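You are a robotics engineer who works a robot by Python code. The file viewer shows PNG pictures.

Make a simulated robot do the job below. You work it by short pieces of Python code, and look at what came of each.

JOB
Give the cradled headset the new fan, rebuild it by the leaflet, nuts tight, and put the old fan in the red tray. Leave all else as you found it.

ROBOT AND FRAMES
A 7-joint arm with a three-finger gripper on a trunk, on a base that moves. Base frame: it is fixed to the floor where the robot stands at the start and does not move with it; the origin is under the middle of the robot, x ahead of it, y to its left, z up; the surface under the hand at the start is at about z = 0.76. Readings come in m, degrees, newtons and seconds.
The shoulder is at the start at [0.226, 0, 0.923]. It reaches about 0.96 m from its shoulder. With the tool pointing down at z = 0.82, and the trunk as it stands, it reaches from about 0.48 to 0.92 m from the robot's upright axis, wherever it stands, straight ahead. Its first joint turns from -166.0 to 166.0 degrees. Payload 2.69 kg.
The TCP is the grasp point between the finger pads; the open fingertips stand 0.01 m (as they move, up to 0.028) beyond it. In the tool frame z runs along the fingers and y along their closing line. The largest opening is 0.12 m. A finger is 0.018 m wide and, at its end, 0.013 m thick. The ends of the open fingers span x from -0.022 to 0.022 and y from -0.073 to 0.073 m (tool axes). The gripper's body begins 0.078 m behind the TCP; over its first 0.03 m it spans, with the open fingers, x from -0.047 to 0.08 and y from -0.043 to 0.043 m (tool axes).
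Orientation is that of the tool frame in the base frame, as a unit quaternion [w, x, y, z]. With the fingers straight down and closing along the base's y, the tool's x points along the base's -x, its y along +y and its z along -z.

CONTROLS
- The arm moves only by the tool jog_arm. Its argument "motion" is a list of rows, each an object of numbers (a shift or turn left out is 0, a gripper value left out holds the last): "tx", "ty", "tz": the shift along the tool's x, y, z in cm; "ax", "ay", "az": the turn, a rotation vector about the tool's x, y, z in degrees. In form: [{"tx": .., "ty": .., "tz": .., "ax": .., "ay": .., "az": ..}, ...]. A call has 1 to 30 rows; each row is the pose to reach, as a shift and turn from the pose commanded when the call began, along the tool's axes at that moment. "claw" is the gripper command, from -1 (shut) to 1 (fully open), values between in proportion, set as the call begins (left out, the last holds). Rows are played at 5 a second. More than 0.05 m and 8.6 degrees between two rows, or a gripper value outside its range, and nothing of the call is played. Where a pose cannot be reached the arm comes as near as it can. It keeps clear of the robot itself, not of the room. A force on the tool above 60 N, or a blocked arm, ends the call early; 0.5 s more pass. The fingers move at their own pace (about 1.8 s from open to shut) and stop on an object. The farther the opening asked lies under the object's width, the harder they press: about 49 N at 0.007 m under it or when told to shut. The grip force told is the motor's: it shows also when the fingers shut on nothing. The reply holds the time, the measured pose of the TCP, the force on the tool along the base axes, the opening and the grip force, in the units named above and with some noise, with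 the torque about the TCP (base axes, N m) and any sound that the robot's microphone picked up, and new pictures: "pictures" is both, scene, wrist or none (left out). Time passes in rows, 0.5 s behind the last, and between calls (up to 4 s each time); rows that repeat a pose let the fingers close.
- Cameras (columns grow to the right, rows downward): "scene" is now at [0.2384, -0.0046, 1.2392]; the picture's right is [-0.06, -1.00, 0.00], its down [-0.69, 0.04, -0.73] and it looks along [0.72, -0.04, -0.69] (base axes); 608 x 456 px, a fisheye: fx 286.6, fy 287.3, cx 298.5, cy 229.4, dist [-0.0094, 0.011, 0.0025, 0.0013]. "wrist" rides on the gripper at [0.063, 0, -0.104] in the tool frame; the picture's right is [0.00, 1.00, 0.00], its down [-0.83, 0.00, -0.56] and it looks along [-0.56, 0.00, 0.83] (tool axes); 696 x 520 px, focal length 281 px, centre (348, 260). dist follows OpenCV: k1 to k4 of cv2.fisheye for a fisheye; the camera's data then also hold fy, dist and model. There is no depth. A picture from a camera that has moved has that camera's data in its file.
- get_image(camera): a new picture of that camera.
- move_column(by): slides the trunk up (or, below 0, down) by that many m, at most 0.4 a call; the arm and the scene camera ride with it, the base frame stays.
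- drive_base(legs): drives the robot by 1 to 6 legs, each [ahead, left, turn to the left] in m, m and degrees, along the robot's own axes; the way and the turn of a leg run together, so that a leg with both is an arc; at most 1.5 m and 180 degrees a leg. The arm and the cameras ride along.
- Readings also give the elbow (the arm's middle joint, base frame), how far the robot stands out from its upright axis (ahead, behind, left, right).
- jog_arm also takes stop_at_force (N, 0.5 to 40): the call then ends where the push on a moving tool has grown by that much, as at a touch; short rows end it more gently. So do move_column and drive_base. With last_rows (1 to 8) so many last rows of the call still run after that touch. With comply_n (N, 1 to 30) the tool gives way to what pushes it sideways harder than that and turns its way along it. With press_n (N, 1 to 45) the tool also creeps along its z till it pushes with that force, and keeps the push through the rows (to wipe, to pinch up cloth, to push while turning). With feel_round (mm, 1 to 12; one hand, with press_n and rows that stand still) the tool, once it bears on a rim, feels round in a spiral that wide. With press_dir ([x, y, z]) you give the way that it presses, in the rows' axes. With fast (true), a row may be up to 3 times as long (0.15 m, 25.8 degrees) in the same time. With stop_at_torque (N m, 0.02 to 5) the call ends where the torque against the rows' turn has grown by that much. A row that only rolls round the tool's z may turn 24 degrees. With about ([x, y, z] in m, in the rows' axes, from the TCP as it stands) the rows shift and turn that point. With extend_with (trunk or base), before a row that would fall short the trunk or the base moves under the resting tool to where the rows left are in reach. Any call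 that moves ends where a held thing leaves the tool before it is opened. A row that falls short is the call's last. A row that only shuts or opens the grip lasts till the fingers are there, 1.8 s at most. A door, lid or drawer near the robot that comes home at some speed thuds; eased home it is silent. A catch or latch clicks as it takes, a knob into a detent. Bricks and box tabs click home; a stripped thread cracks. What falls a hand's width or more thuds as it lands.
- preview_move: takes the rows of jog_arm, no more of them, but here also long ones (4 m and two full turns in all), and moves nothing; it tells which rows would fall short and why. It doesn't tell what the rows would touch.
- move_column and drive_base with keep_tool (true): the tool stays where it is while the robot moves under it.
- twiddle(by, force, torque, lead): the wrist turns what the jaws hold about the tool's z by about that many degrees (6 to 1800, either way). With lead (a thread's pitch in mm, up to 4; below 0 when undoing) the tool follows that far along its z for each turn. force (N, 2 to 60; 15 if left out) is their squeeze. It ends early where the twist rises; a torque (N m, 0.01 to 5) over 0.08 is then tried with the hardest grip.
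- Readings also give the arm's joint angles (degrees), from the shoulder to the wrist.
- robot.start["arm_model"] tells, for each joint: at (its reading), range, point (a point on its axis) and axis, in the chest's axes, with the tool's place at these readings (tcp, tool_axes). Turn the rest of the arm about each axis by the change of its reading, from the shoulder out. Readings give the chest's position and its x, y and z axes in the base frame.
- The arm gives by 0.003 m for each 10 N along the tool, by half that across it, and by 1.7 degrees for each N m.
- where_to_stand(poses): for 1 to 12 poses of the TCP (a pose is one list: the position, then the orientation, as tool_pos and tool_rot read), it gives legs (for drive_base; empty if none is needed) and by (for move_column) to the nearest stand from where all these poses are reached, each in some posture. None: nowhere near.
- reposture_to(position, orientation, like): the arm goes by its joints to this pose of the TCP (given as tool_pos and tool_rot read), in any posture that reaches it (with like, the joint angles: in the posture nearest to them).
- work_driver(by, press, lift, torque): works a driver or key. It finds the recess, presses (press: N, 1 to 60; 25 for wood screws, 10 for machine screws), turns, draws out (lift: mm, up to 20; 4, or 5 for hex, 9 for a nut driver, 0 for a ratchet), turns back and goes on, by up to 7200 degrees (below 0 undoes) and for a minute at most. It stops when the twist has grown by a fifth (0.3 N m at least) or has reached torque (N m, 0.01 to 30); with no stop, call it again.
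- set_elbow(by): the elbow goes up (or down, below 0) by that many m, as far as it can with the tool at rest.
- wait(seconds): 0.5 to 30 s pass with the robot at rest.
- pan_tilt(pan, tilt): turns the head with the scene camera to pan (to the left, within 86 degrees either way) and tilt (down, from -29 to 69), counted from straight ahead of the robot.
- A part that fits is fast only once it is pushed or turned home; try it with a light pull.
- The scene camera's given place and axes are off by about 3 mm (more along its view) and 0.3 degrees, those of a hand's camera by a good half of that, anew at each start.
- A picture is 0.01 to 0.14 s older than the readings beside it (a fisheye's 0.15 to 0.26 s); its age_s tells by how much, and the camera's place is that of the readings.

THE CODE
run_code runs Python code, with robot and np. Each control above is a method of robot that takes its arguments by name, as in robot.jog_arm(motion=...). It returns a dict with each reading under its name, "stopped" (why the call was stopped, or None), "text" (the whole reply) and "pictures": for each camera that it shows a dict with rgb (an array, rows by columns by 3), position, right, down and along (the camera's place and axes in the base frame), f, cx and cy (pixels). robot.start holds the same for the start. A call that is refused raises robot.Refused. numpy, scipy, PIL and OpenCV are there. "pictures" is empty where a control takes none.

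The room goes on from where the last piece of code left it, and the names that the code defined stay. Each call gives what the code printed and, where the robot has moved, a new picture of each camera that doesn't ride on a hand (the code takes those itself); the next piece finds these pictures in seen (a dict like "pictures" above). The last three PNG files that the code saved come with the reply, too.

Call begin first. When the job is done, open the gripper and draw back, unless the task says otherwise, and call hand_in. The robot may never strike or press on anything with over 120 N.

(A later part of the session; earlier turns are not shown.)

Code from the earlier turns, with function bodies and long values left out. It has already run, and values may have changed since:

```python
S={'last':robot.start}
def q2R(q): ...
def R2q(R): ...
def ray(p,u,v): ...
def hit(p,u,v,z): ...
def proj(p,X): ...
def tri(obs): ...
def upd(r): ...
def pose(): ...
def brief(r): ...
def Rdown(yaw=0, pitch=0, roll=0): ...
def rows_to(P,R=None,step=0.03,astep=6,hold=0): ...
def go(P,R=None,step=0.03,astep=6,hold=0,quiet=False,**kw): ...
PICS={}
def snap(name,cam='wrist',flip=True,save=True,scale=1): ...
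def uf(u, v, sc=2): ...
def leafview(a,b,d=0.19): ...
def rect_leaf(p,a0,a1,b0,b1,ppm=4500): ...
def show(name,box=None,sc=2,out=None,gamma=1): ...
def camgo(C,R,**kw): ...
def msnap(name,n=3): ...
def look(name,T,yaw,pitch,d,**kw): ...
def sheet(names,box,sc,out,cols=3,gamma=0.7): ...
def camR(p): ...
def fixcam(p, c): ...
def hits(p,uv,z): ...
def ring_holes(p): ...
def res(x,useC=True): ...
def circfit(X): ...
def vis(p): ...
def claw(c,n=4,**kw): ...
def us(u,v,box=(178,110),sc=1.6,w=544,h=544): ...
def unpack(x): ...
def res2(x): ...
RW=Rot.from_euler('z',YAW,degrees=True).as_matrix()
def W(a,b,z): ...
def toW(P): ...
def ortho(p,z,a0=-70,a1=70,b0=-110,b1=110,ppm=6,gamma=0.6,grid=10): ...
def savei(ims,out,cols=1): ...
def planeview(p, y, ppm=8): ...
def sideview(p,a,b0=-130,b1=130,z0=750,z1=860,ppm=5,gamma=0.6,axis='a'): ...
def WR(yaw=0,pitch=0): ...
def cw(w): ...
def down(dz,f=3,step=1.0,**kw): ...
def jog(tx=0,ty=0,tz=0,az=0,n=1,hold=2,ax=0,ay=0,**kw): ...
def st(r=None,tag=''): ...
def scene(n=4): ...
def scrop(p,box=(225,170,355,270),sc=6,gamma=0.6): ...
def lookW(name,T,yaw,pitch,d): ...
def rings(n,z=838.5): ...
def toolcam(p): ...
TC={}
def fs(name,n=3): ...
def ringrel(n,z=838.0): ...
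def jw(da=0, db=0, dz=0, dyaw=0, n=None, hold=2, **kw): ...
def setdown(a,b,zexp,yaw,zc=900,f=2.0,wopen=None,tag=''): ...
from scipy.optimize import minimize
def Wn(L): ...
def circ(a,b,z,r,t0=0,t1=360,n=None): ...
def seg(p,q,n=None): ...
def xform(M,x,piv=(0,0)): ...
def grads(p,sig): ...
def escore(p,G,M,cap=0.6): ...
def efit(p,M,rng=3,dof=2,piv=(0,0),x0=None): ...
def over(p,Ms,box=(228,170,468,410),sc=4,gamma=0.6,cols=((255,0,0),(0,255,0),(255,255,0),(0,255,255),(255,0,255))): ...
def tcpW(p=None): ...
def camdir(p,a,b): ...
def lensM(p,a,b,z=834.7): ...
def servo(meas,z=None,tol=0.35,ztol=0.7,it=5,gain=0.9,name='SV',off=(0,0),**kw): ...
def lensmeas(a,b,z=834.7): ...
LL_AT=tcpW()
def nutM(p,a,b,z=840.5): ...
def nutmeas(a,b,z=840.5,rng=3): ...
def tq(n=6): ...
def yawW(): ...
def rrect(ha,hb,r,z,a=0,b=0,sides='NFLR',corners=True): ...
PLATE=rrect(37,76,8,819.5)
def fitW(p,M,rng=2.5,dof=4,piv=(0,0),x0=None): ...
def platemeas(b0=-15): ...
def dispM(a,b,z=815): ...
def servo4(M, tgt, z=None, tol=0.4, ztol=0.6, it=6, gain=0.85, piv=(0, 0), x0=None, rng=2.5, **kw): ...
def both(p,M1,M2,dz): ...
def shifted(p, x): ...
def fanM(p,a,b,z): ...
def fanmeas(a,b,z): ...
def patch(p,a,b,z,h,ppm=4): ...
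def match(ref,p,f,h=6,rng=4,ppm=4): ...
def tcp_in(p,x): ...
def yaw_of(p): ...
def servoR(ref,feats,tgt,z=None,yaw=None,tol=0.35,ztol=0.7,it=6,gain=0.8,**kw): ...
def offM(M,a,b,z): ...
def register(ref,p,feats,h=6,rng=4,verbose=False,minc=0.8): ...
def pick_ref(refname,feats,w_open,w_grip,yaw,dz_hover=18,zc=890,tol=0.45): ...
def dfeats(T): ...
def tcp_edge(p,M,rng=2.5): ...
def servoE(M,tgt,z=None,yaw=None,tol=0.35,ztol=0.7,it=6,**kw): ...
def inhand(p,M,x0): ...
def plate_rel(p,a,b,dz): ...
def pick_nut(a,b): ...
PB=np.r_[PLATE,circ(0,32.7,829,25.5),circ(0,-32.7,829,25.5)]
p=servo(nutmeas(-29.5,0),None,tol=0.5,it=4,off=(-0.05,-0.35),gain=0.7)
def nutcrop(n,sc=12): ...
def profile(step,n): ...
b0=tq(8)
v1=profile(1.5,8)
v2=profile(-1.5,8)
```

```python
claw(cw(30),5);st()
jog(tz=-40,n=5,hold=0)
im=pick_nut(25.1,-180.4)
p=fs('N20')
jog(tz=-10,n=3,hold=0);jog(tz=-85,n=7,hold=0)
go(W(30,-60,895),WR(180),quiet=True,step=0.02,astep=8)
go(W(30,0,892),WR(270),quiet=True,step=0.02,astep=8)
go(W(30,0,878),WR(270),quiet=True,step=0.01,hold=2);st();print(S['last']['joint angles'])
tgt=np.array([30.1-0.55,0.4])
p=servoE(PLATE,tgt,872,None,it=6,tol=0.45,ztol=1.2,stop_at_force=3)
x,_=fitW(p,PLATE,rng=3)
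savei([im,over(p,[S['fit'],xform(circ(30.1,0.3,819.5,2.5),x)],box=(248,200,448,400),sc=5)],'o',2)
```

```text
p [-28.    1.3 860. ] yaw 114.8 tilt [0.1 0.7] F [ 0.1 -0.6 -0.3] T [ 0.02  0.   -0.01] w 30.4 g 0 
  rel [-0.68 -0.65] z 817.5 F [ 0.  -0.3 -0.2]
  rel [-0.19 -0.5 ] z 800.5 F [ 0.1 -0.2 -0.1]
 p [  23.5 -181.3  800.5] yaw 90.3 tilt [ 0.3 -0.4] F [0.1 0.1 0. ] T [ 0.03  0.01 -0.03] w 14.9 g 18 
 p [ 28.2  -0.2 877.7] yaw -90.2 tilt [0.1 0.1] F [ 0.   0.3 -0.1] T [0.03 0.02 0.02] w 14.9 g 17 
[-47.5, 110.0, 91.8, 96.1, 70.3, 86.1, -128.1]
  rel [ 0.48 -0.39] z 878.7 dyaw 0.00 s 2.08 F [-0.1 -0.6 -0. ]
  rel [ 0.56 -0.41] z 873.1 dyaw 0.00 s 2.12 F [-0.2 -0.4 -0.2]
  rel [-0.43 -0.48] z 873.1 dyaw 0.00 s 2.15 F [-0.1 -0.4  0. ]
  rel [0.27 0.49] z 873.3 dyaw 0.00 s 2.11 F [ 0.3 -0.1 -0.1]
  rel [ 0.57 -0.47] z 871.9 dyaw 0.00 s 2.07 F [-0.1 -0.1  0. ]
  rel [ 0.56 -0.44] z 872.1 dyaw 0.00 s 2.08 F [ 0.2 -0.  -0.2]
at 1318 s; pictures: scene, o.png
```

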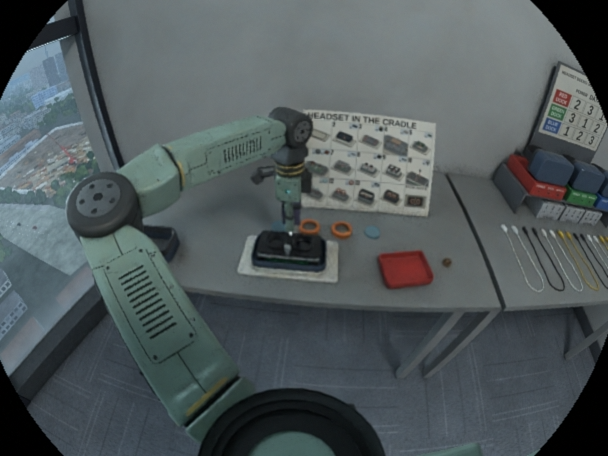

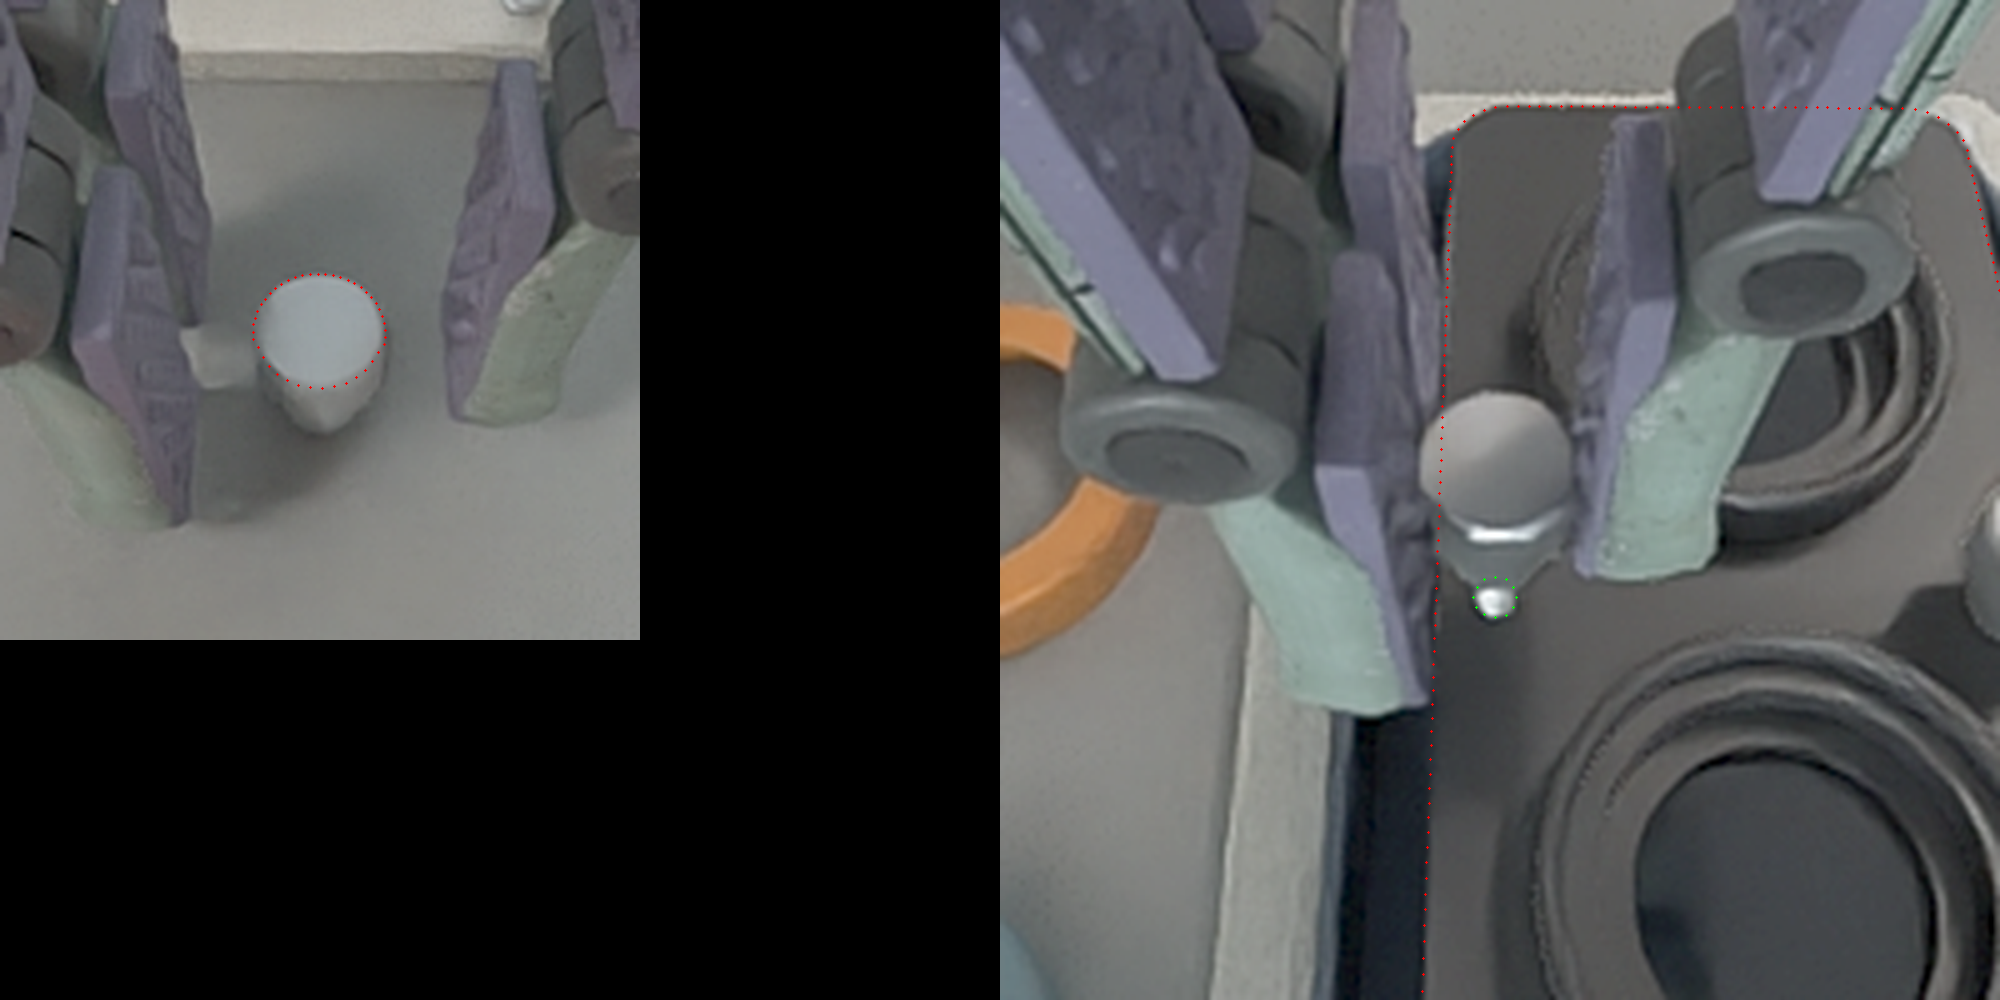

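```python
r=down(13,2.5,0.45);st()
p=fs('N21');t,y,s=tcp_edge(p,PLATE,3);print(t,s)
if t[2]<864:
    jog(tz=0.9,hold=2);st()
    r=jog(az=240,tz=0.55,n=20,hold=2,stop_at_torque=0.12);st()
    r=jog(tz=-1.6,n=2,hold=4);st()
```

```text
p [ 30.2  -0.3 861.5] yaw -90.2 tilt [-0.1  0.1] F [1.  0.9 0.7] T [-0.02  0.02 -0.01] w 14.9 g 17 stopped in row 25: the force on the tool changed by as much as was asked; the commanded pose now lies on the row's line, as far along as the tool got
[ 29.5241   1.0617 861.9595] 2.0025435296802723
 p [ 30.2  -0.4 861.5] yaw -90.1 tilt [-0.1  0.1] F [0.5 1.4 2.2] T [ 0.    0.05 -0.01] w 14.9 g 18 
 p [ 30.5  -1.1 861.7] yaw 29.8 tilt [0.3 0.2] F [3.3 1.1 2.4] T [ 0.03 -0.02  0.02] w 14.4 g 17 
 p [ 30.6  -1.1 861.7] yaw 29.9 tilt [0.2 0.3] F [ 0.8  0.1 -0.1] T [-0.   -0.04 -0.03] w 14.4 g 17
at 1330 s; pictures: scene
```

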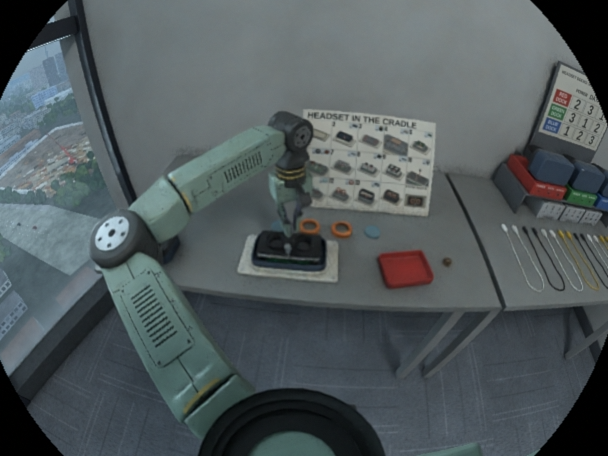

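```python
r=jog(tz=-0.9,n=2,hold=5);st()
held=r['mean force'][2]<-1
jog(tz=0.9,hold=2);st()
if held:
    r=upd(robot.twiddle(by=900,force=15,lead=0.8));st()
p=fs('N22');print(tcp_edge(p,PLATE,3),S['last']['joint angles'])
savei([over(p,[],box=(268,210,428,370),sc=5)],'o')
```

```text
p [ 31.2  -0.3 862.2] yaw 29.9 tilt [-0.4  0.1] F [ 0.3  0.3 -3.1] T [ 0.   -0.07 -0.04] w 14.4 g 17 
 p [ 30.8  -0.3 862.1] yaw 29.9 tilt [-0.3  0.1] F [ 1.6 -0.1 -0.9] T [-0.01 -0.05 -0.05] w 14.4 g 18 
 p [ 30.7  -0.5 859. ] yaw 29.6 tilt [0.4 0.2] F [-0.1  0.  -0.1] T [0.02 0.01 0.  ] w 21.9 g 0 fingers rolled: 900.0 strokes: 6
(array([ 29.6059,  -1.0981, 858.7642]), np.float64(29.797135488693932), np.float64(1.8147652782725001)) [-47.2, 99.5, 85.0, 96.9, 80.3, 93.6, 109.3]
at 1386 s; pictures: scene, o.png
```

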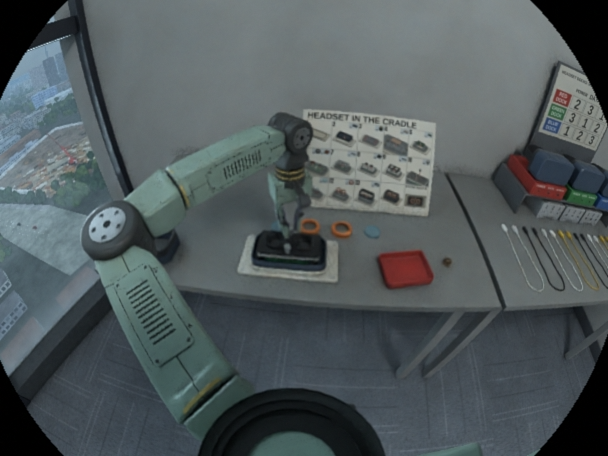

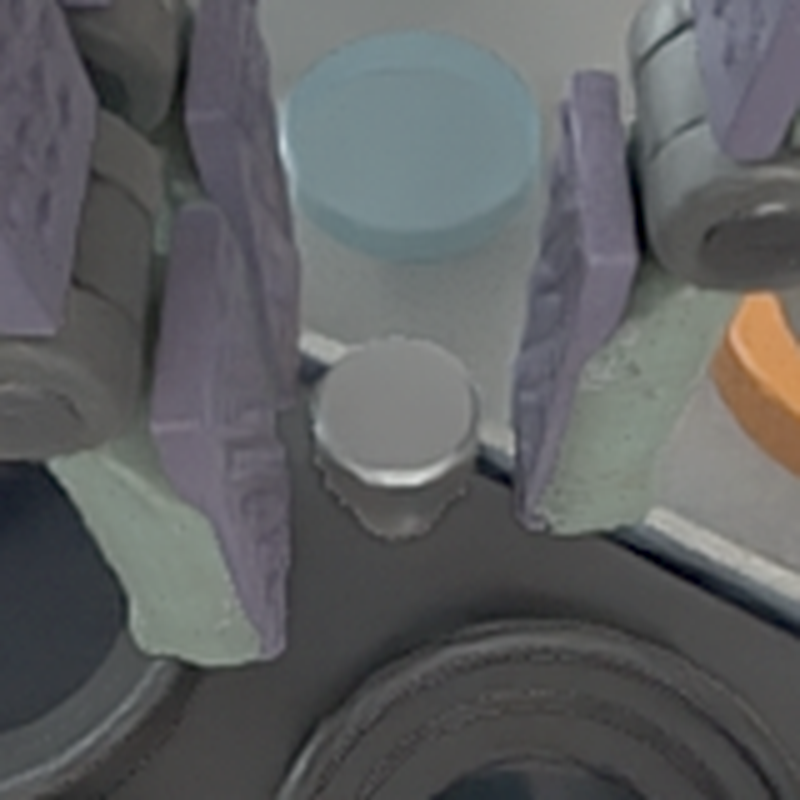

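```python
def regrip(a,b,yaw=260):
    claw(cw(28),4)
    y=yawW()%360
    jog(az=-(yaw-y),n=max(1,int(abs(yaw-y)/15)+1),hold=1)
    go(W(tcpW()[0],tcpW()[1],859.5),WR(yaw),quiet=True,hold=2)
    ty=np.array([-np.sin(np.radians(yaw)),np.cos(np.radians(yaw))])
    servo(nutmeas(a,b,840.9),None,tol=0.55,it=4,off=0.35*ty,gain=0.7)
    claw(cw(9),6);st()
done=False;tot=0
for stroke in range(3):
    regrip(30,0)
    v=[];turned=0
    while turned<230:
        m=np.mean(v[-3:]) if v else 0
        step=12 if m<0.04 else 4
        r=jw(0,0,-0.8*step/360,-step,hold=0);v.append(r['wrist_torque'][2]);turned+=step;tot+=step
        if 'heard' in r['text']: st();done=True;break
        if len(v)>=4 and np.mean(v[-4:])>=0.115: done=True;break
    print(tot,v);st()
    if done: break
```

```text
rel [-0.27  0.21] z 859.0 F [ 0.2 -0.3  0. ]
 p [ 30.   0. 859.] yaw -100.3 tilt [ 0.2 -0. ] F [-0.1  0.3  0.1] T [-0.    0.02 -0.01] w 14.9 g 28 
240 [0.01, 0.02, 0.03, 0.05, -0.01, 0.01, 0.02, 0.02, 0.03, 0.02, -0.01, 0.03, -0.01, 0.04, 0.02, 0.05, 0.02, 0.0, 0.02, 0.08]
 p [ 30.3   0.5 859.5] yaw 19.7 tilt [0.2 0.1] F [ 0.1 -0.5 -0.2] T [0.   0.   0.08] w 14.9 g 27 
  rel [-0.57  0.12] z 860.0 F [ 0.3 -0.1 -0. ]
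  rel [-0.4   0.27] z 860.0 F [ 0.2  0.2 -0.4]
 p [ 31.2  -0.2 859.9] yaw -100.0 tilt [-0.1  0.1] F [-0.5  0.8  0.2] T [0.03 0.01 0.01] w 14.7 g 27 
360 [0.06, 0.07, 0.08, 0.03, 0.05, 0.06, 0.06, 0.1, 0.09, 0.08, 0.07, 0.1, 0.09, 0.05, 0.1, 0.1, 0.08, 0.08, 0.09, 0.11, 0.09, 0.1, 0.11, 0.06, 0.14, 0.11, 0.06, 0.16]
 p [ 31.4   0.4 859.7] yaw 140.2 tilt [ 0.2 -0.2] F [ 1.   0.7 -0.9] T [-0.06 -0.06  0.16] w 14.7 g 27
at 1436 s; pictures: scene
```

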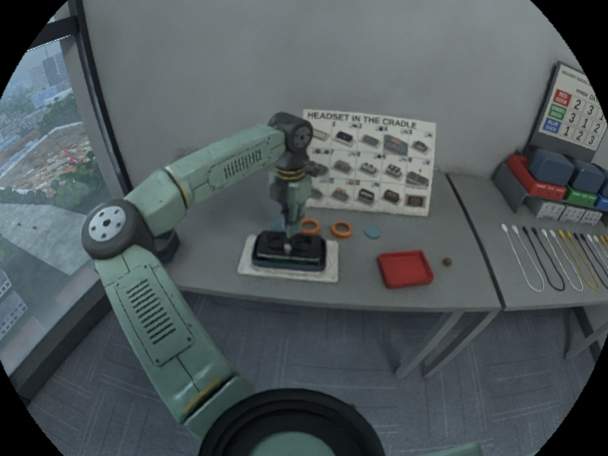

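```python
v=profile(-3,10);print(v,v.mean());st()
claw(cw(30),5);st()
jog(tz=-40,n=5,hold=0)
claw(1,2)
go(W(-20,0,905),WR(60),quiet=True)
go(W(-60,0,905),WR(20,10),quiet=True)
go(W(-85,0,862),WR(0,28),quiet=True,hold=1);fs('J4')
sheet(['J3','J4'],(218,185,478,315),6,'sh',cols=1,gamma=0.55)
```

```text
[0.07 0.17 0.11 0.17 0.16 0.15 0.16 0.15 0.17 0.14] 0.14500000000000002
 p [ 31.6  -0.4 858.5] yaw 109.9 tilt [0.2 0.1] F [3.1 0.4 1.2] T [ 0.02 -0.04  0.14] w 14.7 g 28 
 p [ 31.4  -0.5 858.6] yaw 109.8 tilt [0.2 0.1] F [ 0.4  0.  -0. ] T [-0.    0.01  0.01] w 29.6 g 0
at 1451 s; pictures: scene, sh.png
```

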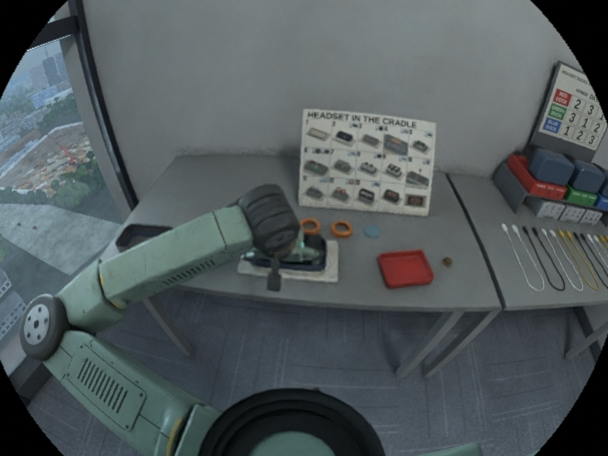

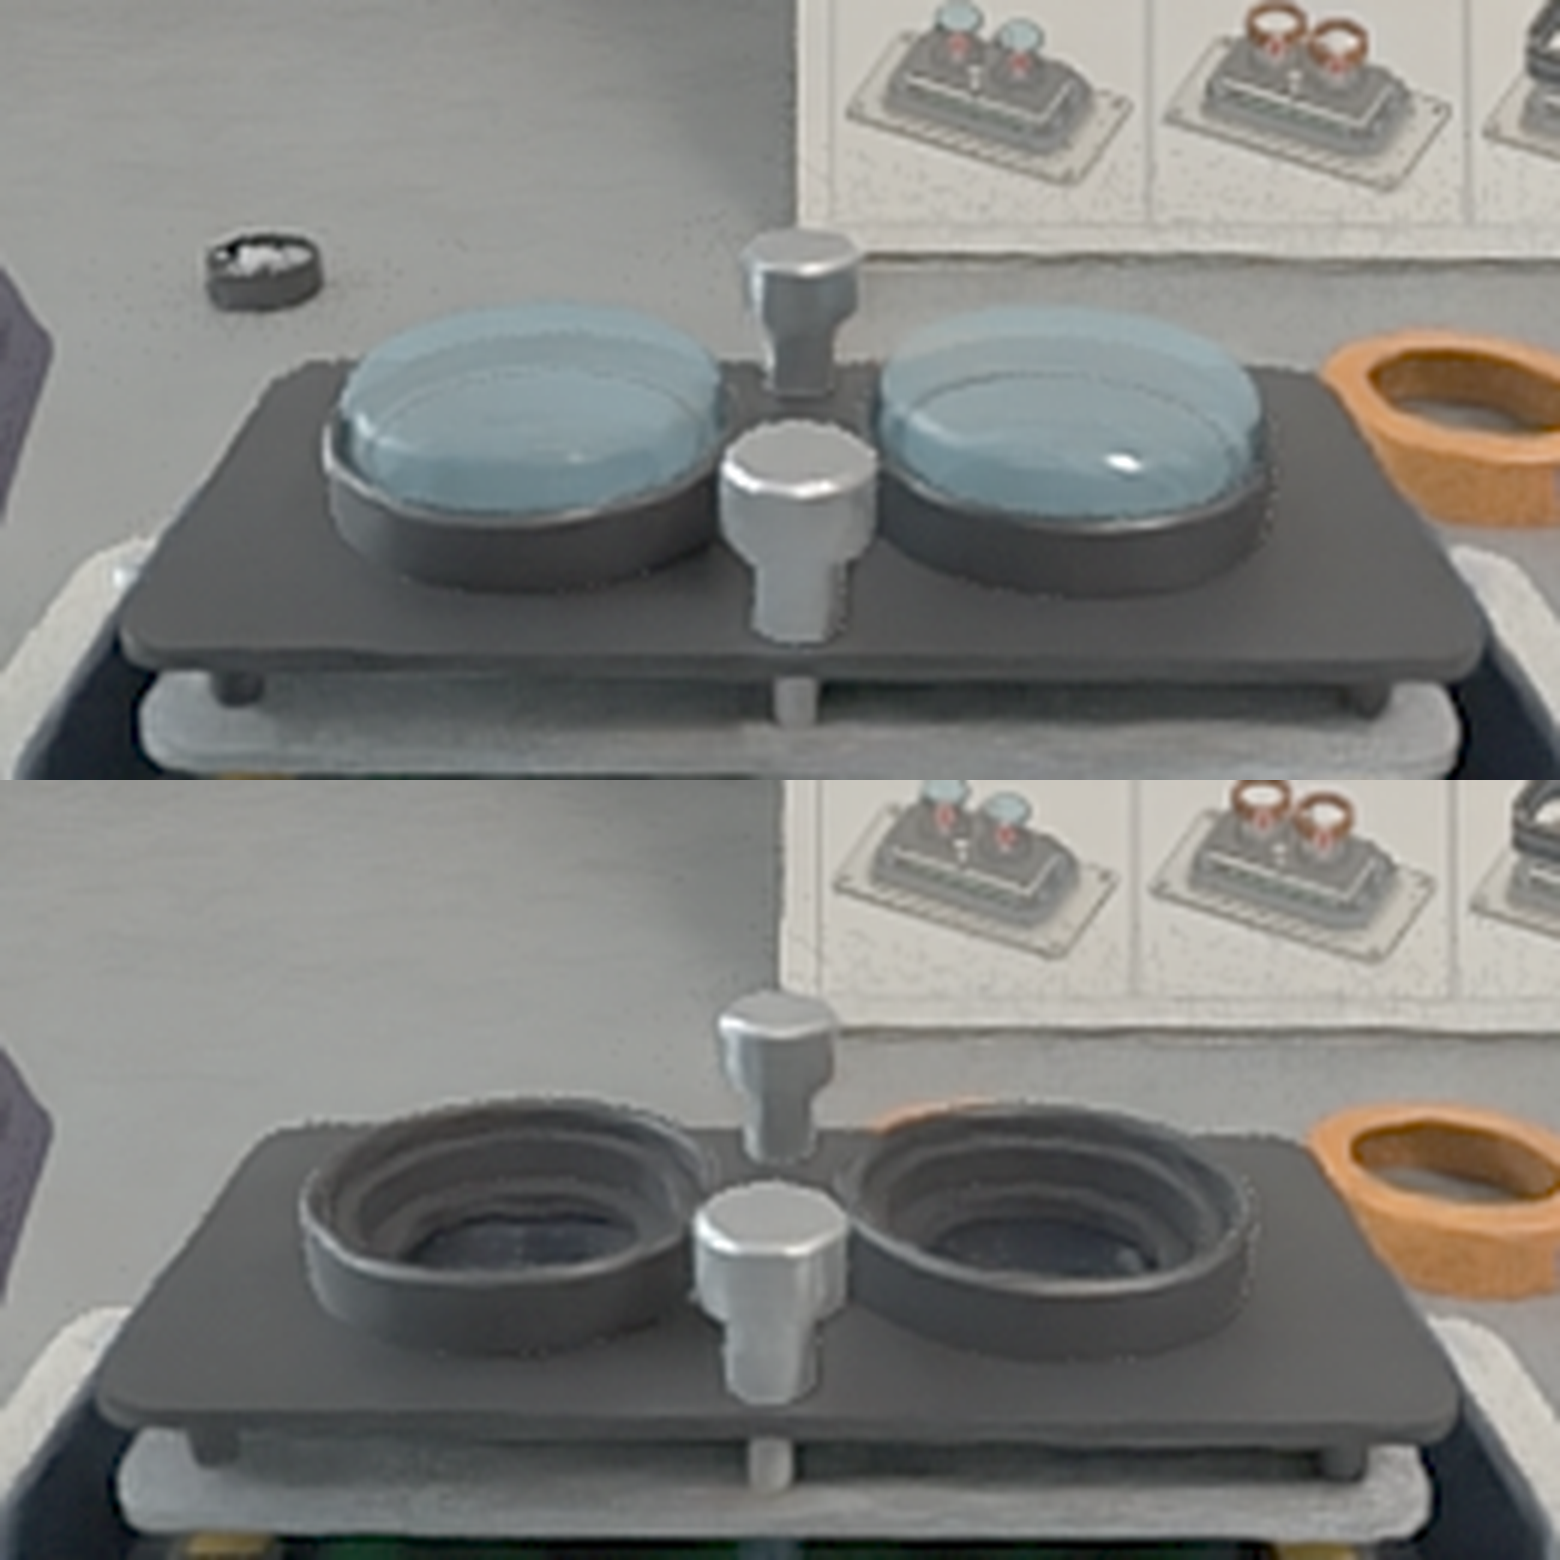

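```python
go(W(-50,20,905),WR(30,10),quiet=True)
def lfeats(T):
    return [(T[0]+22.7*np.cos(t),T[1]+22.7*np.sin(t),T[2]-21,5) for t in np.radians([20,55,90,125,160])]+[(T[0],T[1],T[2]-21,24)]
def pick_lens(T,yaw):
    a,b,z=T
    go(W(a,b,885),WR(yaw),quiet=True,claw=cw(58))
    go(W(a,b,z+16),WR(yaw),quiet=True,step=0.015,hold=2)
    servo(lensmeas(a,b,771.2),None,tol=0.8,it=2)
    jw(0,0,792.5-tcpW()[2],stop_at_force=3)
    p=servo(lensmeas(a,b,771.2),792.5,tol=0.6,ztol=1.0,it=4,stop_at_force=3,gain=0.7)
    claw(cw(42.5),6);st()
pick_lens(LL_AT,78)
p=fs('C20')
for n in ('M1','M2','M3','M6'): print(n,tcp_edge(TC[n],PLATE,3),tcp_edge(TC[n],PB,3))
sheet(['M2','C20'],(268,220,428,380),5,'sh',gamma=0.6)
```

```text
rel [-0.95  0.09] z 808.7 F [ 0.3 -0.1  0.2]
  rel [-0.96  0.1 ] z 808.7 F [0.1 0.  0.1]
  rel [-0.04 -0.66] z 794.5 F [ 0.2 -0.3  0.6]
 p [110.9  44.1 794.5] yaw 77.8 tilt [0.6 0.1] F [0.6 1.6 4.4] T [0.02 0.03 0.02] w 58.0 g 0 stopped in row 3: the force on the tool changed by as much as was asked; the commanded pose now lies on the row's line, as far along as the tool got
 p [110.9  44.1 794.5] yaw 77.8 tilt [0.6 0.1] F [ 0.3 -0.1  0. ] T [ 0.05  0.01 -0.01] w 45.0 g 11 
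M1 (array([ -2.3016,  30.8668, 863.2072]), np.float64(78.15311692353445), np.float64(1.403698157655822)) (array([ -1.7132,  32.2058, 861.948 ]), np.float64(77.80584557309172), np.float64(1.248510589065171))
M2 (array([  0.114 ,  32.3954, 856.4194]), np.float64(77.88536872421443), np.float64(1.2807961265631522)) (array([ -0.1718,  31.8281, 857.1147]), np.float64(78.06893351299152), np.float64(1.1688342679625026))
M3 (array([  0.0055,  31.8968, 864.2532]), np.float64(77.84873898926998), np.float64(1.3068540155536799)) (array([ -0.069 ,  31.6384, 864.6531]), np.float64(77.86424175888975), np.float64(1.0764355962853276))
M6 (array([  0.242 , -33.2836, 855.7208]), np.float64(102.20256419069342), np.float64(1.9142568511154252)) (array([  0.2515, -33.2925, 855.8702]), np.float64(102.14191784193291), np.float64(1.7680899372907362))
at 1464 s; pictures: scene, sh.png
```

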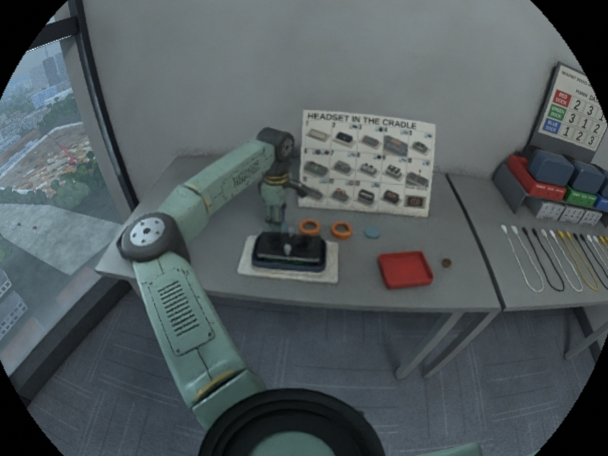

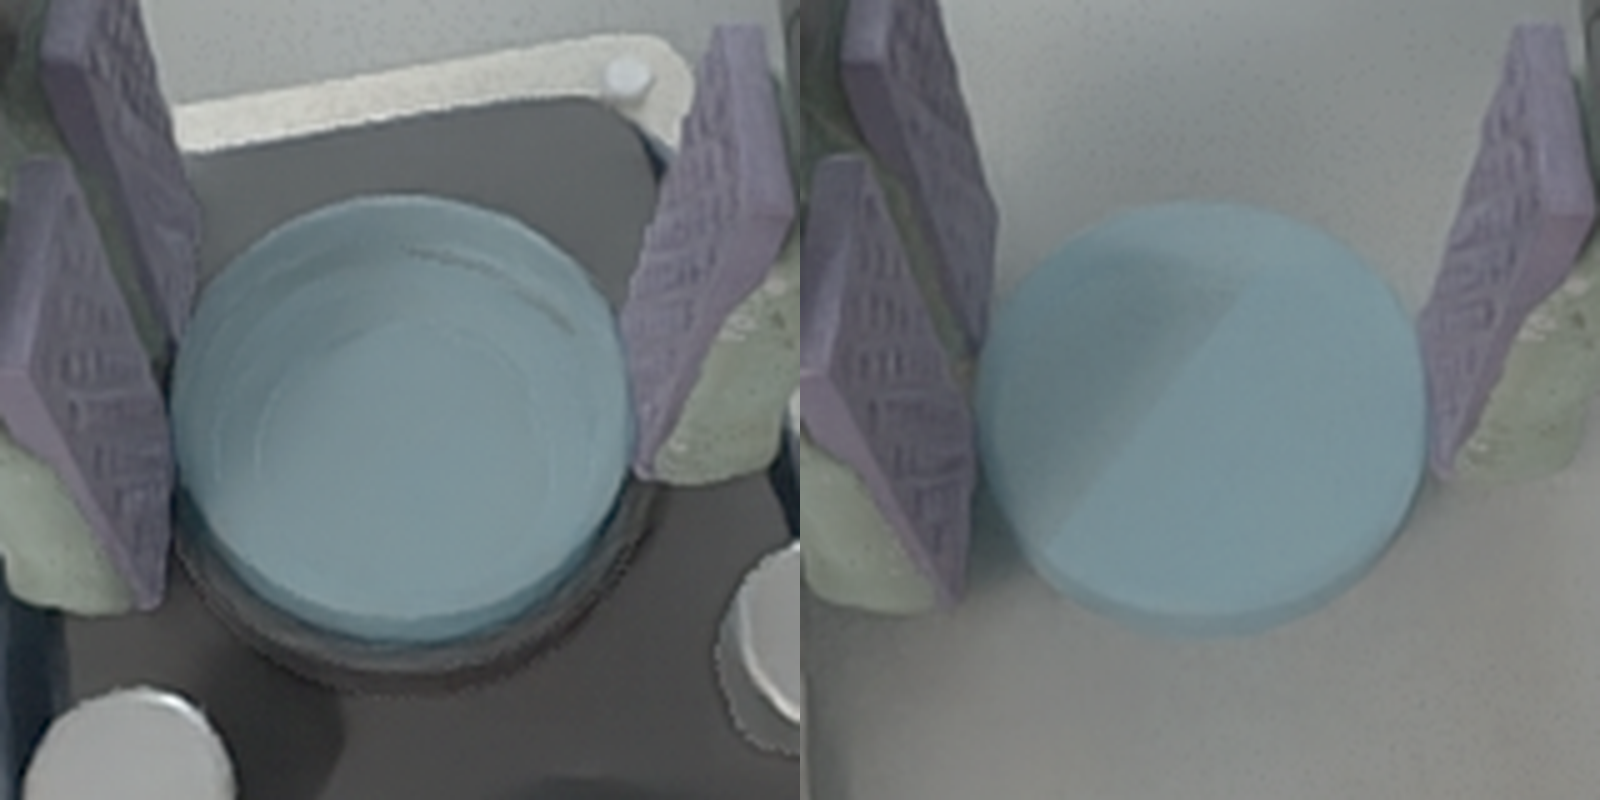

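```python
claw(cw(50.5),4);st()
r=jog(tz=2.2,n=4,hold=2,stop_at_force=3);st()
p=fs('C21');print(lensmeas(LL_AT[0],LL_AT[1],771.2)(p))
claw(cw(42.5),6);st()
p=fs('C20')
sheet(['M2','C20'],(268,220,428,380),5,'sh',gamma=0.6)
```

```text
p [110.8  44.2 794.5] yaw 77.8 tilt [0.6 0.1] F [0.2 0.2 0. ] T [ 0.01 -0.04  0.  ] w 50.3 g 0 
 p [111.4  44.4 790.8] yaw 77.8 tilt [0.6 0.1] F [-0.4 -0.2 -0.6] T [ 0.03 -0.   -0.03] w 50.3 g 0 
[-0.7301 -0.7712]
 p [111.4  44.4 790.9] yaw 77.8 tilt [0.6 0.1] F [-0.  -0.1  0.1] T [ 0.   -0.02  0.  ] w 45.0 g 10
at 1470 s; pictures: scene, sh.png
```

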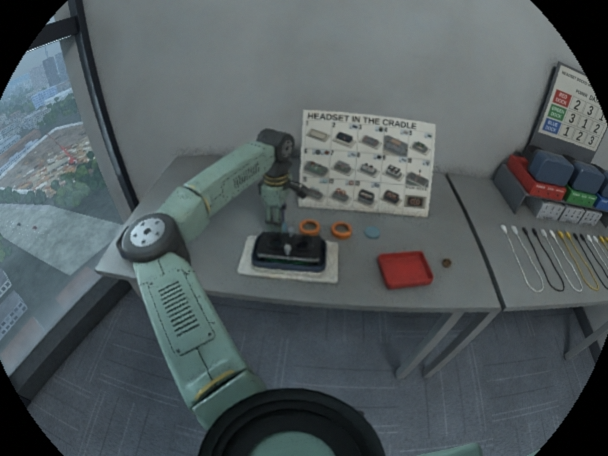

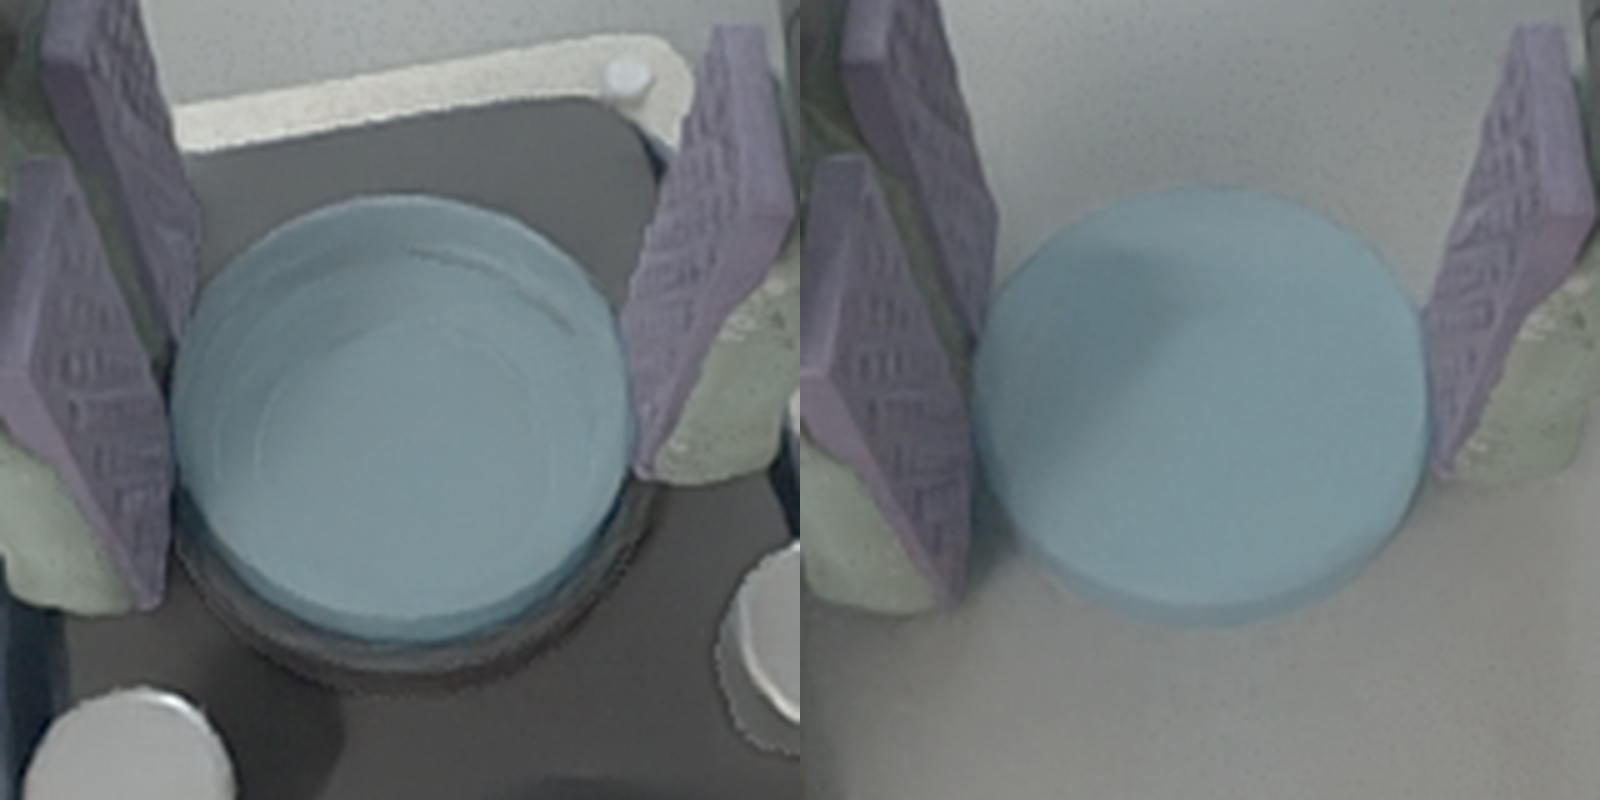

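```python
def lens_in_hand(p):
    t=tcpW(p);a,b,z=t[0],t[1],t[2]-21.5;d=camdir(p,a,b)
    M=np.r_[circ(a,b,z,22.7,d-75,d+75),circ(a,b,z-9,22.6,d+125,d+235)]
    G=grads(p,0.8);best=None
    for dz in (-1.5,0,1.5):
        o=minimize(lambda x:-escore(p,G,offM(M,*x)),[0,0,dz],method='Nelder-Mead',options=dict(initial_simplex=np.vstack([[0,0,dz],np.array([0,0,dz])+0.5*np.eye(3)]),xatol=0.01,fatol=1e-5))
        if best is None or o.fun<best.fun: best=o
    R=RW.T@p['tR'];return R.T@(best.x+[0,0,-21.5]),-best.fun
for n in ('M2','M3','M4','M6','C20'): print(n,lens_in_hand(TC[n]))
jog(tz=-10,n=3,hold=0);jog(tz=-85,n=7,hold=0)
go(W(0,32.7,890),WR(78),quiet=True,step=0.02)
go(W(0,32.7,870),WR(78),quiet=True,step=0.01,hold=2);st()
p=fs('C22');print(lens_in_hand(p),tcp_edge(p,PLATE,3),tcp_edge(p,PB,3))
savei([over(TC['M3'],[],box=(228,170,468,470),sc=3.6),over(p,[S['fit']],box=(228,170,468,470),sc=3.6)],'o',2)
```

```text
M2 (array([-0.4626,  0.2708, 23.0253]), np.float64(2.054146099745931))
M3 (array([ 0.2602,  0.1652, 21.9558]), np.float64(2.208070686012664))
M4 (array([ 0.0685,  0.1572, 22.5501]), np.float64(2.076458042803286))
M6 (array([-1.2428, -0.1175, 22.1564]), np.float64(2.225633392239365))
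C20 (array([-1.4544,  0.3733, 22.9593]), np.float64(0.9817296102249649))
 p [ -0.9  32.3 870.6] yaw 78.5 tilt [-0.4  0.1] F [ 0.4 -0.2 -0.3] T [ 0.   -0.02  0.  ] w 45.0 g 10 
(array([-0.608 ,  0.3011, 20.9944]), np.float64(2.2223283079004137)) (array([ -0.3496,  29.1603, 870.9004]), np.float64(78.98819736351105), np.float64(1.3771179500114243)) (array([ -0.1551,  31.3022, 871.1239]), np.float64(78.62965414288199), np.float64(1.1223803322889545))
at 1476 s; pictures: scene, o.png
```

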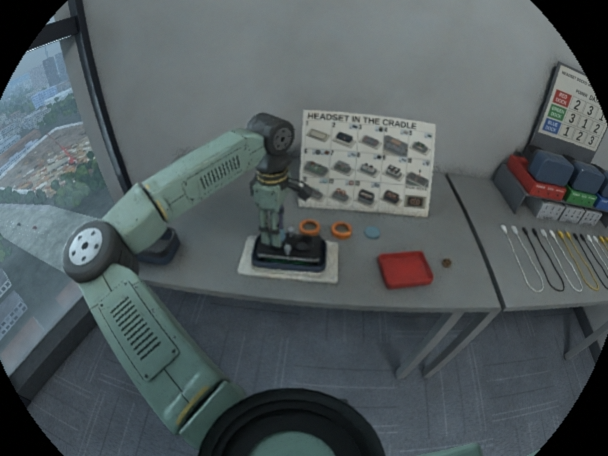

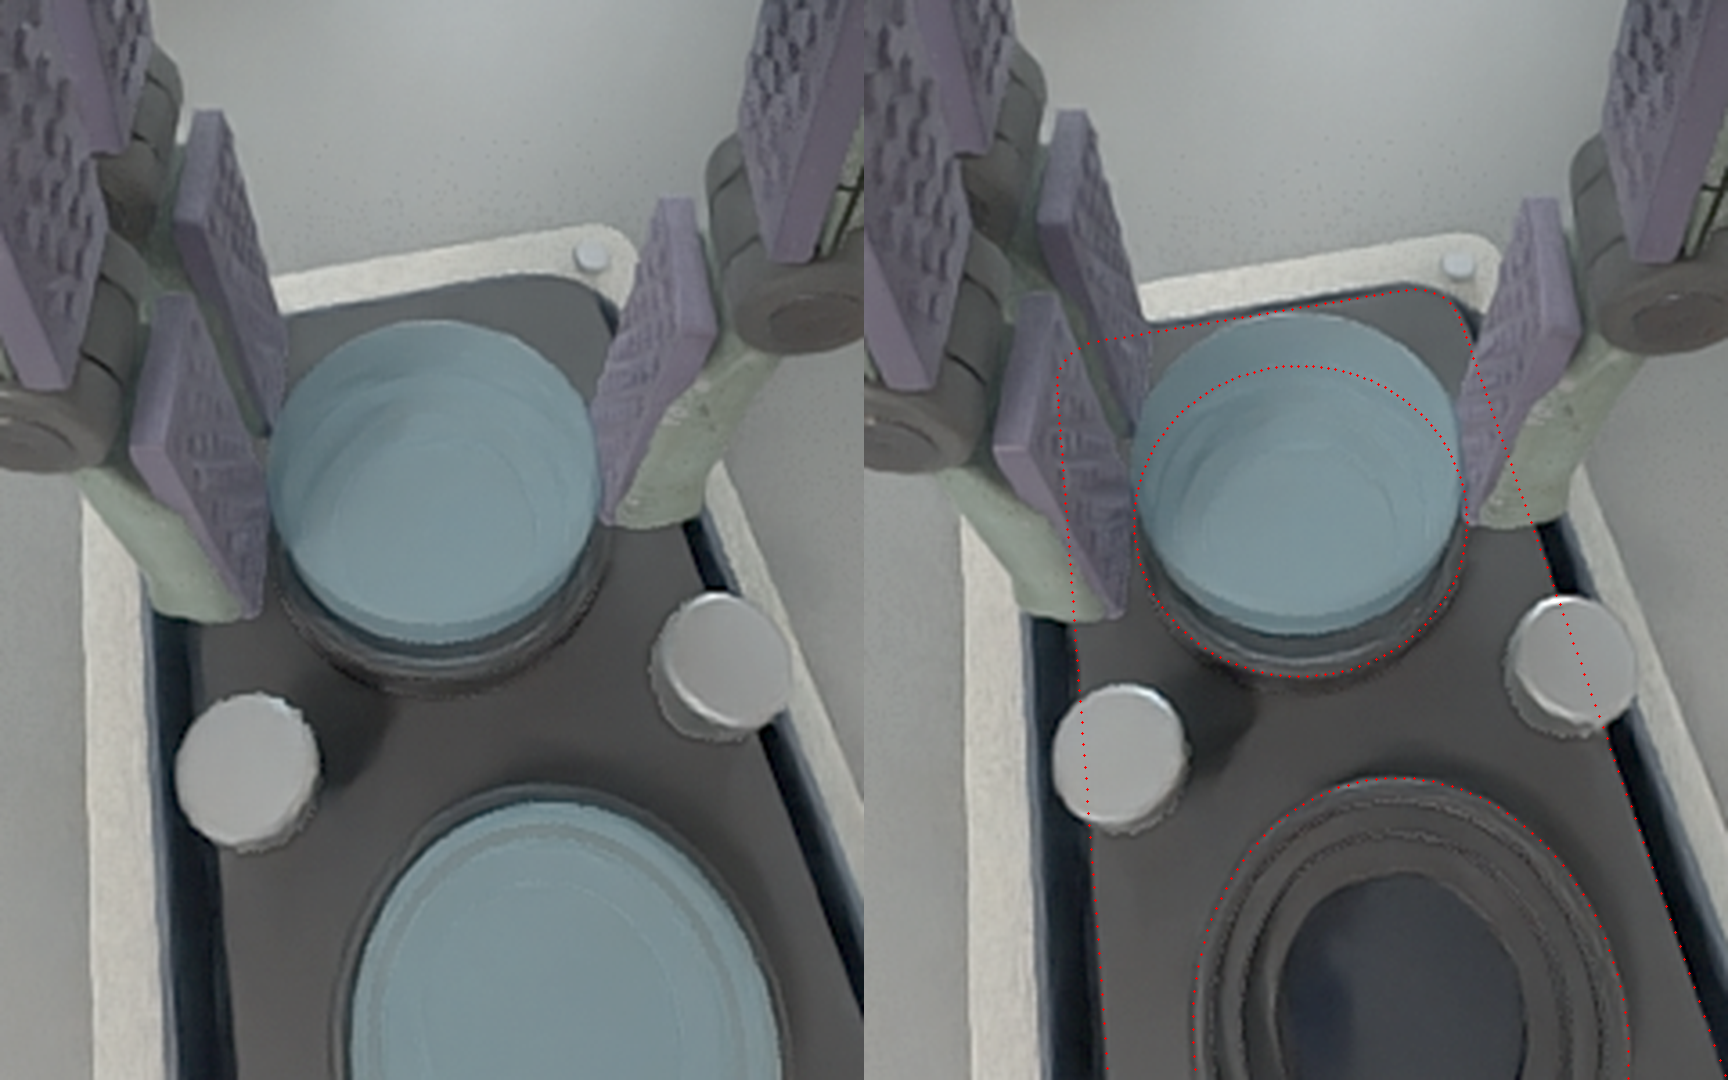

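```python
tgt=np.array([-0.15,31.1])
p=servoE(PB,tgt,862,None,it=4,tol=0.5,ztol=1.3,stop_at_force=3)
r=down(10,2,0.4);st()
p=fs('C23');print(tcp_edge(p,PB,3),lens_in_hand(p))
sheet(['M2','C23'],(268,220,428,380),5,'sh',gamma=0.6)
```

```text
rel [0.23 2.2 ] z 871.3 dyaw 0.00 s 1.11 F [-0.4  0.2  0.3]
  rel [-0.08 -2.12] z 861.2 dyaw 0.00 s 1.06 F [-0.1 -0.  -0.3]
  rel [-1.02 -1.17] z 860.3 dyaw 0.00 s 1.11 F [-0.1  0.3 -0.2]
  rel [0.56 0.26] z 862.5 dyaw 0.00 s 1.11 F [-0.6  0.3  0.1]
 p [ -0.1  30.9 856.9] yaw 78.5 tilt [-0.3  0.2] F [0.3 0.2 0.1] T [0.01 0.03 0.  ] w 45.0 g 10 stopped in row 15: the force on the tool changed by as much as was asked; the commanded pose now lies on the row's line, as far along as the tool got
(array([ -0.1398,  31.3435, 856.5422]), np.float64(78.69920441295018), np.float64(1.2026936315607692)) (array([-1.0871,  0.2203, 21.8965]), np.float64(2.063895155409014))
at 1484 s; pictures: scene, sh.png
```

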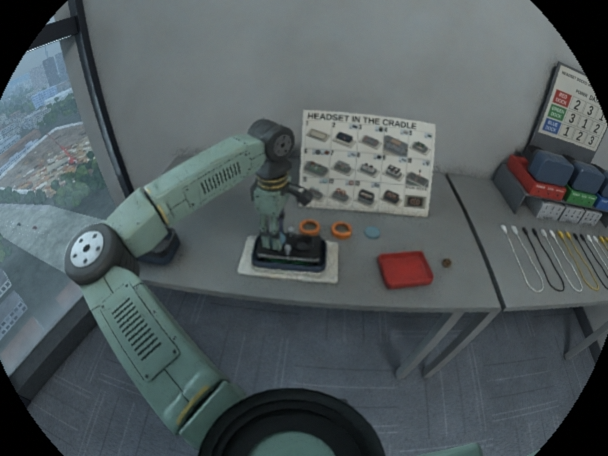

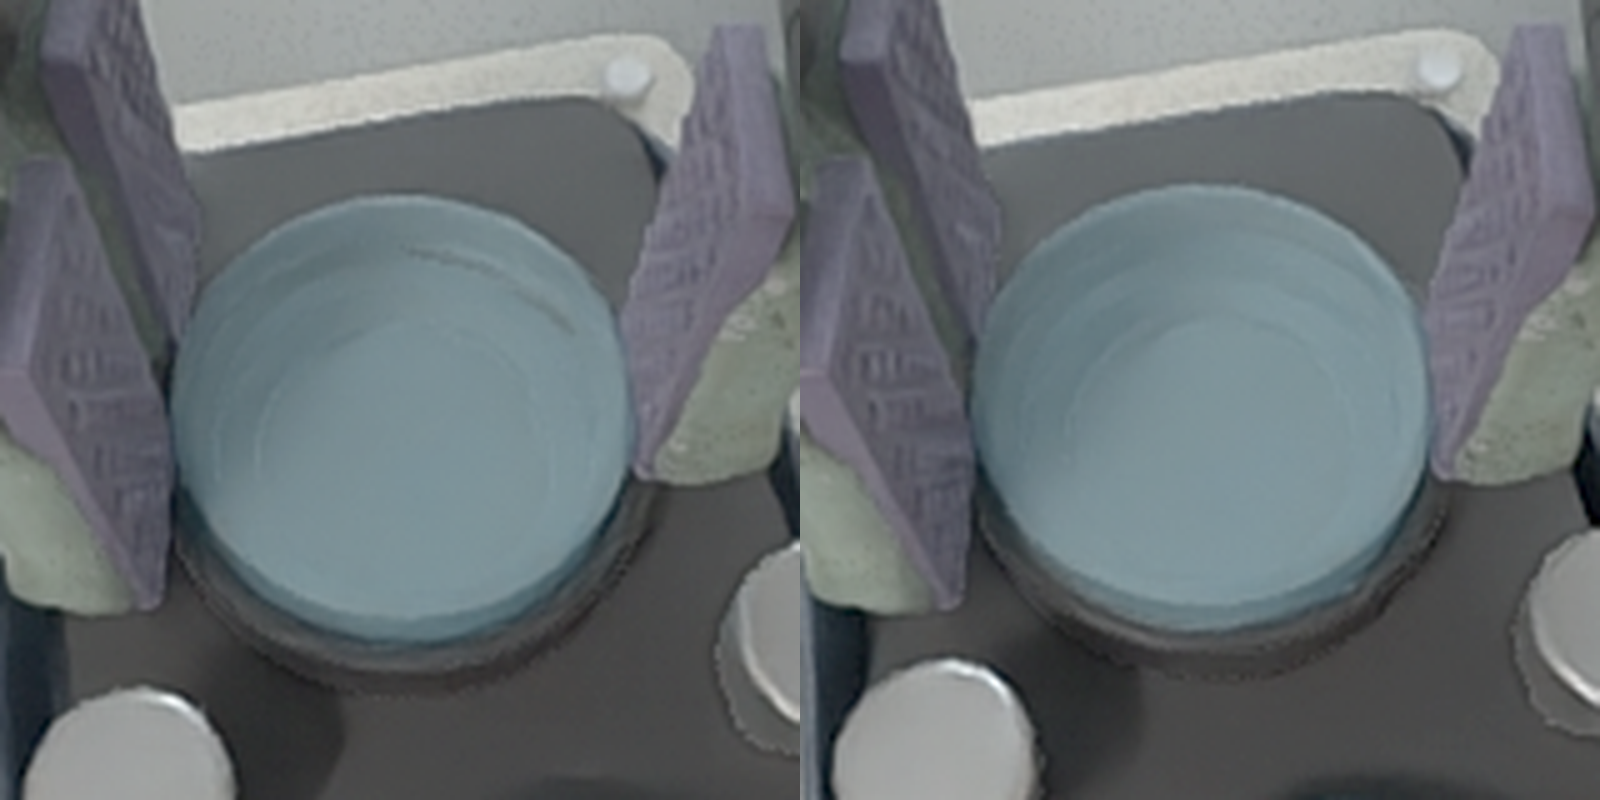

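```python
import inspect
print(tcpW(), yawW())
print(list(PICS.keys()))
```

```text
[ -0.0732  30.8296 856.9   ] 78.4949900005563
['a', 'L1', 'L2', 'L3', 'L4', 'H1', 'H2', 'H3', 'H4', 'H5', 'H6', 'F0', 'F1', 'F2', 'F3', 'F4', 'S1', 'T1', 'G1', 'G2', 'G3', 'G4', 'S2', 'L5', 'G5', 'G6', 'G7', 'I1', 'I2', 'I3', 'I4', 'R1', 'R2', 'R3', 'R4', 'R5', 'R6', 'R7', 'R8', 'R9', 'R10', 'R11', 'R12', 'J1', 'J2', 'J3', 'K1', 'M1', 'SV', 'M2', 'M3', 'M4', 'M5', 'M6', 'M7', 'N1', 'N2', 'N3', 'P1', 'P2', 'P3', 'P4', 'P5', 'P6', 'P7', 'P8', 'P9', 'Q1', 'Q2', 'Q3', 'Q4', 'U1', 'U2', 'U30', 'U31', 'U32', 'U33', 'U4', 'U5', 'V1', 'V2', 'V3', 'V4', 'D1', 'D2', 'D3', 'D4', 'D5', 'D6', 'D7', 'X1', 'X2', 'X3', 'X40', 'X41', 'X42', 'X43', 'X44', 'X45', 'X46', 'X5', 'Y1', 'Y2', 'Y3', 'Y4', 'Y5', 'Z1', 'Z2', 'Z3', 'Z4', 'Z5', 'E1', 'E2', 'E3', 'E4', 'Y6', 'Y7', 'Y8', 'C1', 'C2', 'C3', 'C4', 'C5', 'C6', 'C7', 'C8', 'C9', 'C10', 'V5', 'V6', 'V7', 'C11', 'C12', 'C13', 'C14', 'C15', 'Q5', 'Q6', 'Q7', 'N10', 'N11', 'N12', 'N13', 'N14', 'NT0', 'NT1', 'N20', 'N21', 'N22', 'J4', 'C20', 'C21', 'C22', 'C23']
at 1484 s; pictures: none, as the robot has not moved
```

```python
claw(cw(58),6);st()
fs('C24')
jw(0,0,15);st()
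fs('C25')
for n in ['M1','M2','M3','M4','M5','M6','M7']:
    print(n,tcpW(TC[n]).round(1) if n in TC else None, round(yaw_of(TC[n]),1) if n in TC else None)
sheet(['M1','M2','C24','C25'],(228,170,468,410),3,'o1',cols=2)
```

```text
 p [ -0.1  30.8 856.9] yaw 78.4 tilt [-0.3  0.2] F [-0.  -0.   0.1] T [-0.04 -0.03  0.04] w 56.9 g 0 
 p [ -0.8  30.1 871.7] yaw 78.5 tilt [-0.3  0.2] F [-0.3  0.5  0.1] T [0.01 0.01 0.  ] w 56.9 g 0 
M1 [ -2.1  32.4 862. ] 77.6
M2 [ -1.1  35.  856.6] 77.6
M3 [ -0.2  34.9 864.1] 77.6
M4 [  1.   35.6 898.8] 77.6
M5 [111.6  45.5 792.2] 78.2
M6 [  0.1 -32.5 855.8] 102.0
M7 [ 118.5 -225.3  792. ] 90.0
at 1488 s; pictures: scene, o1.png
```

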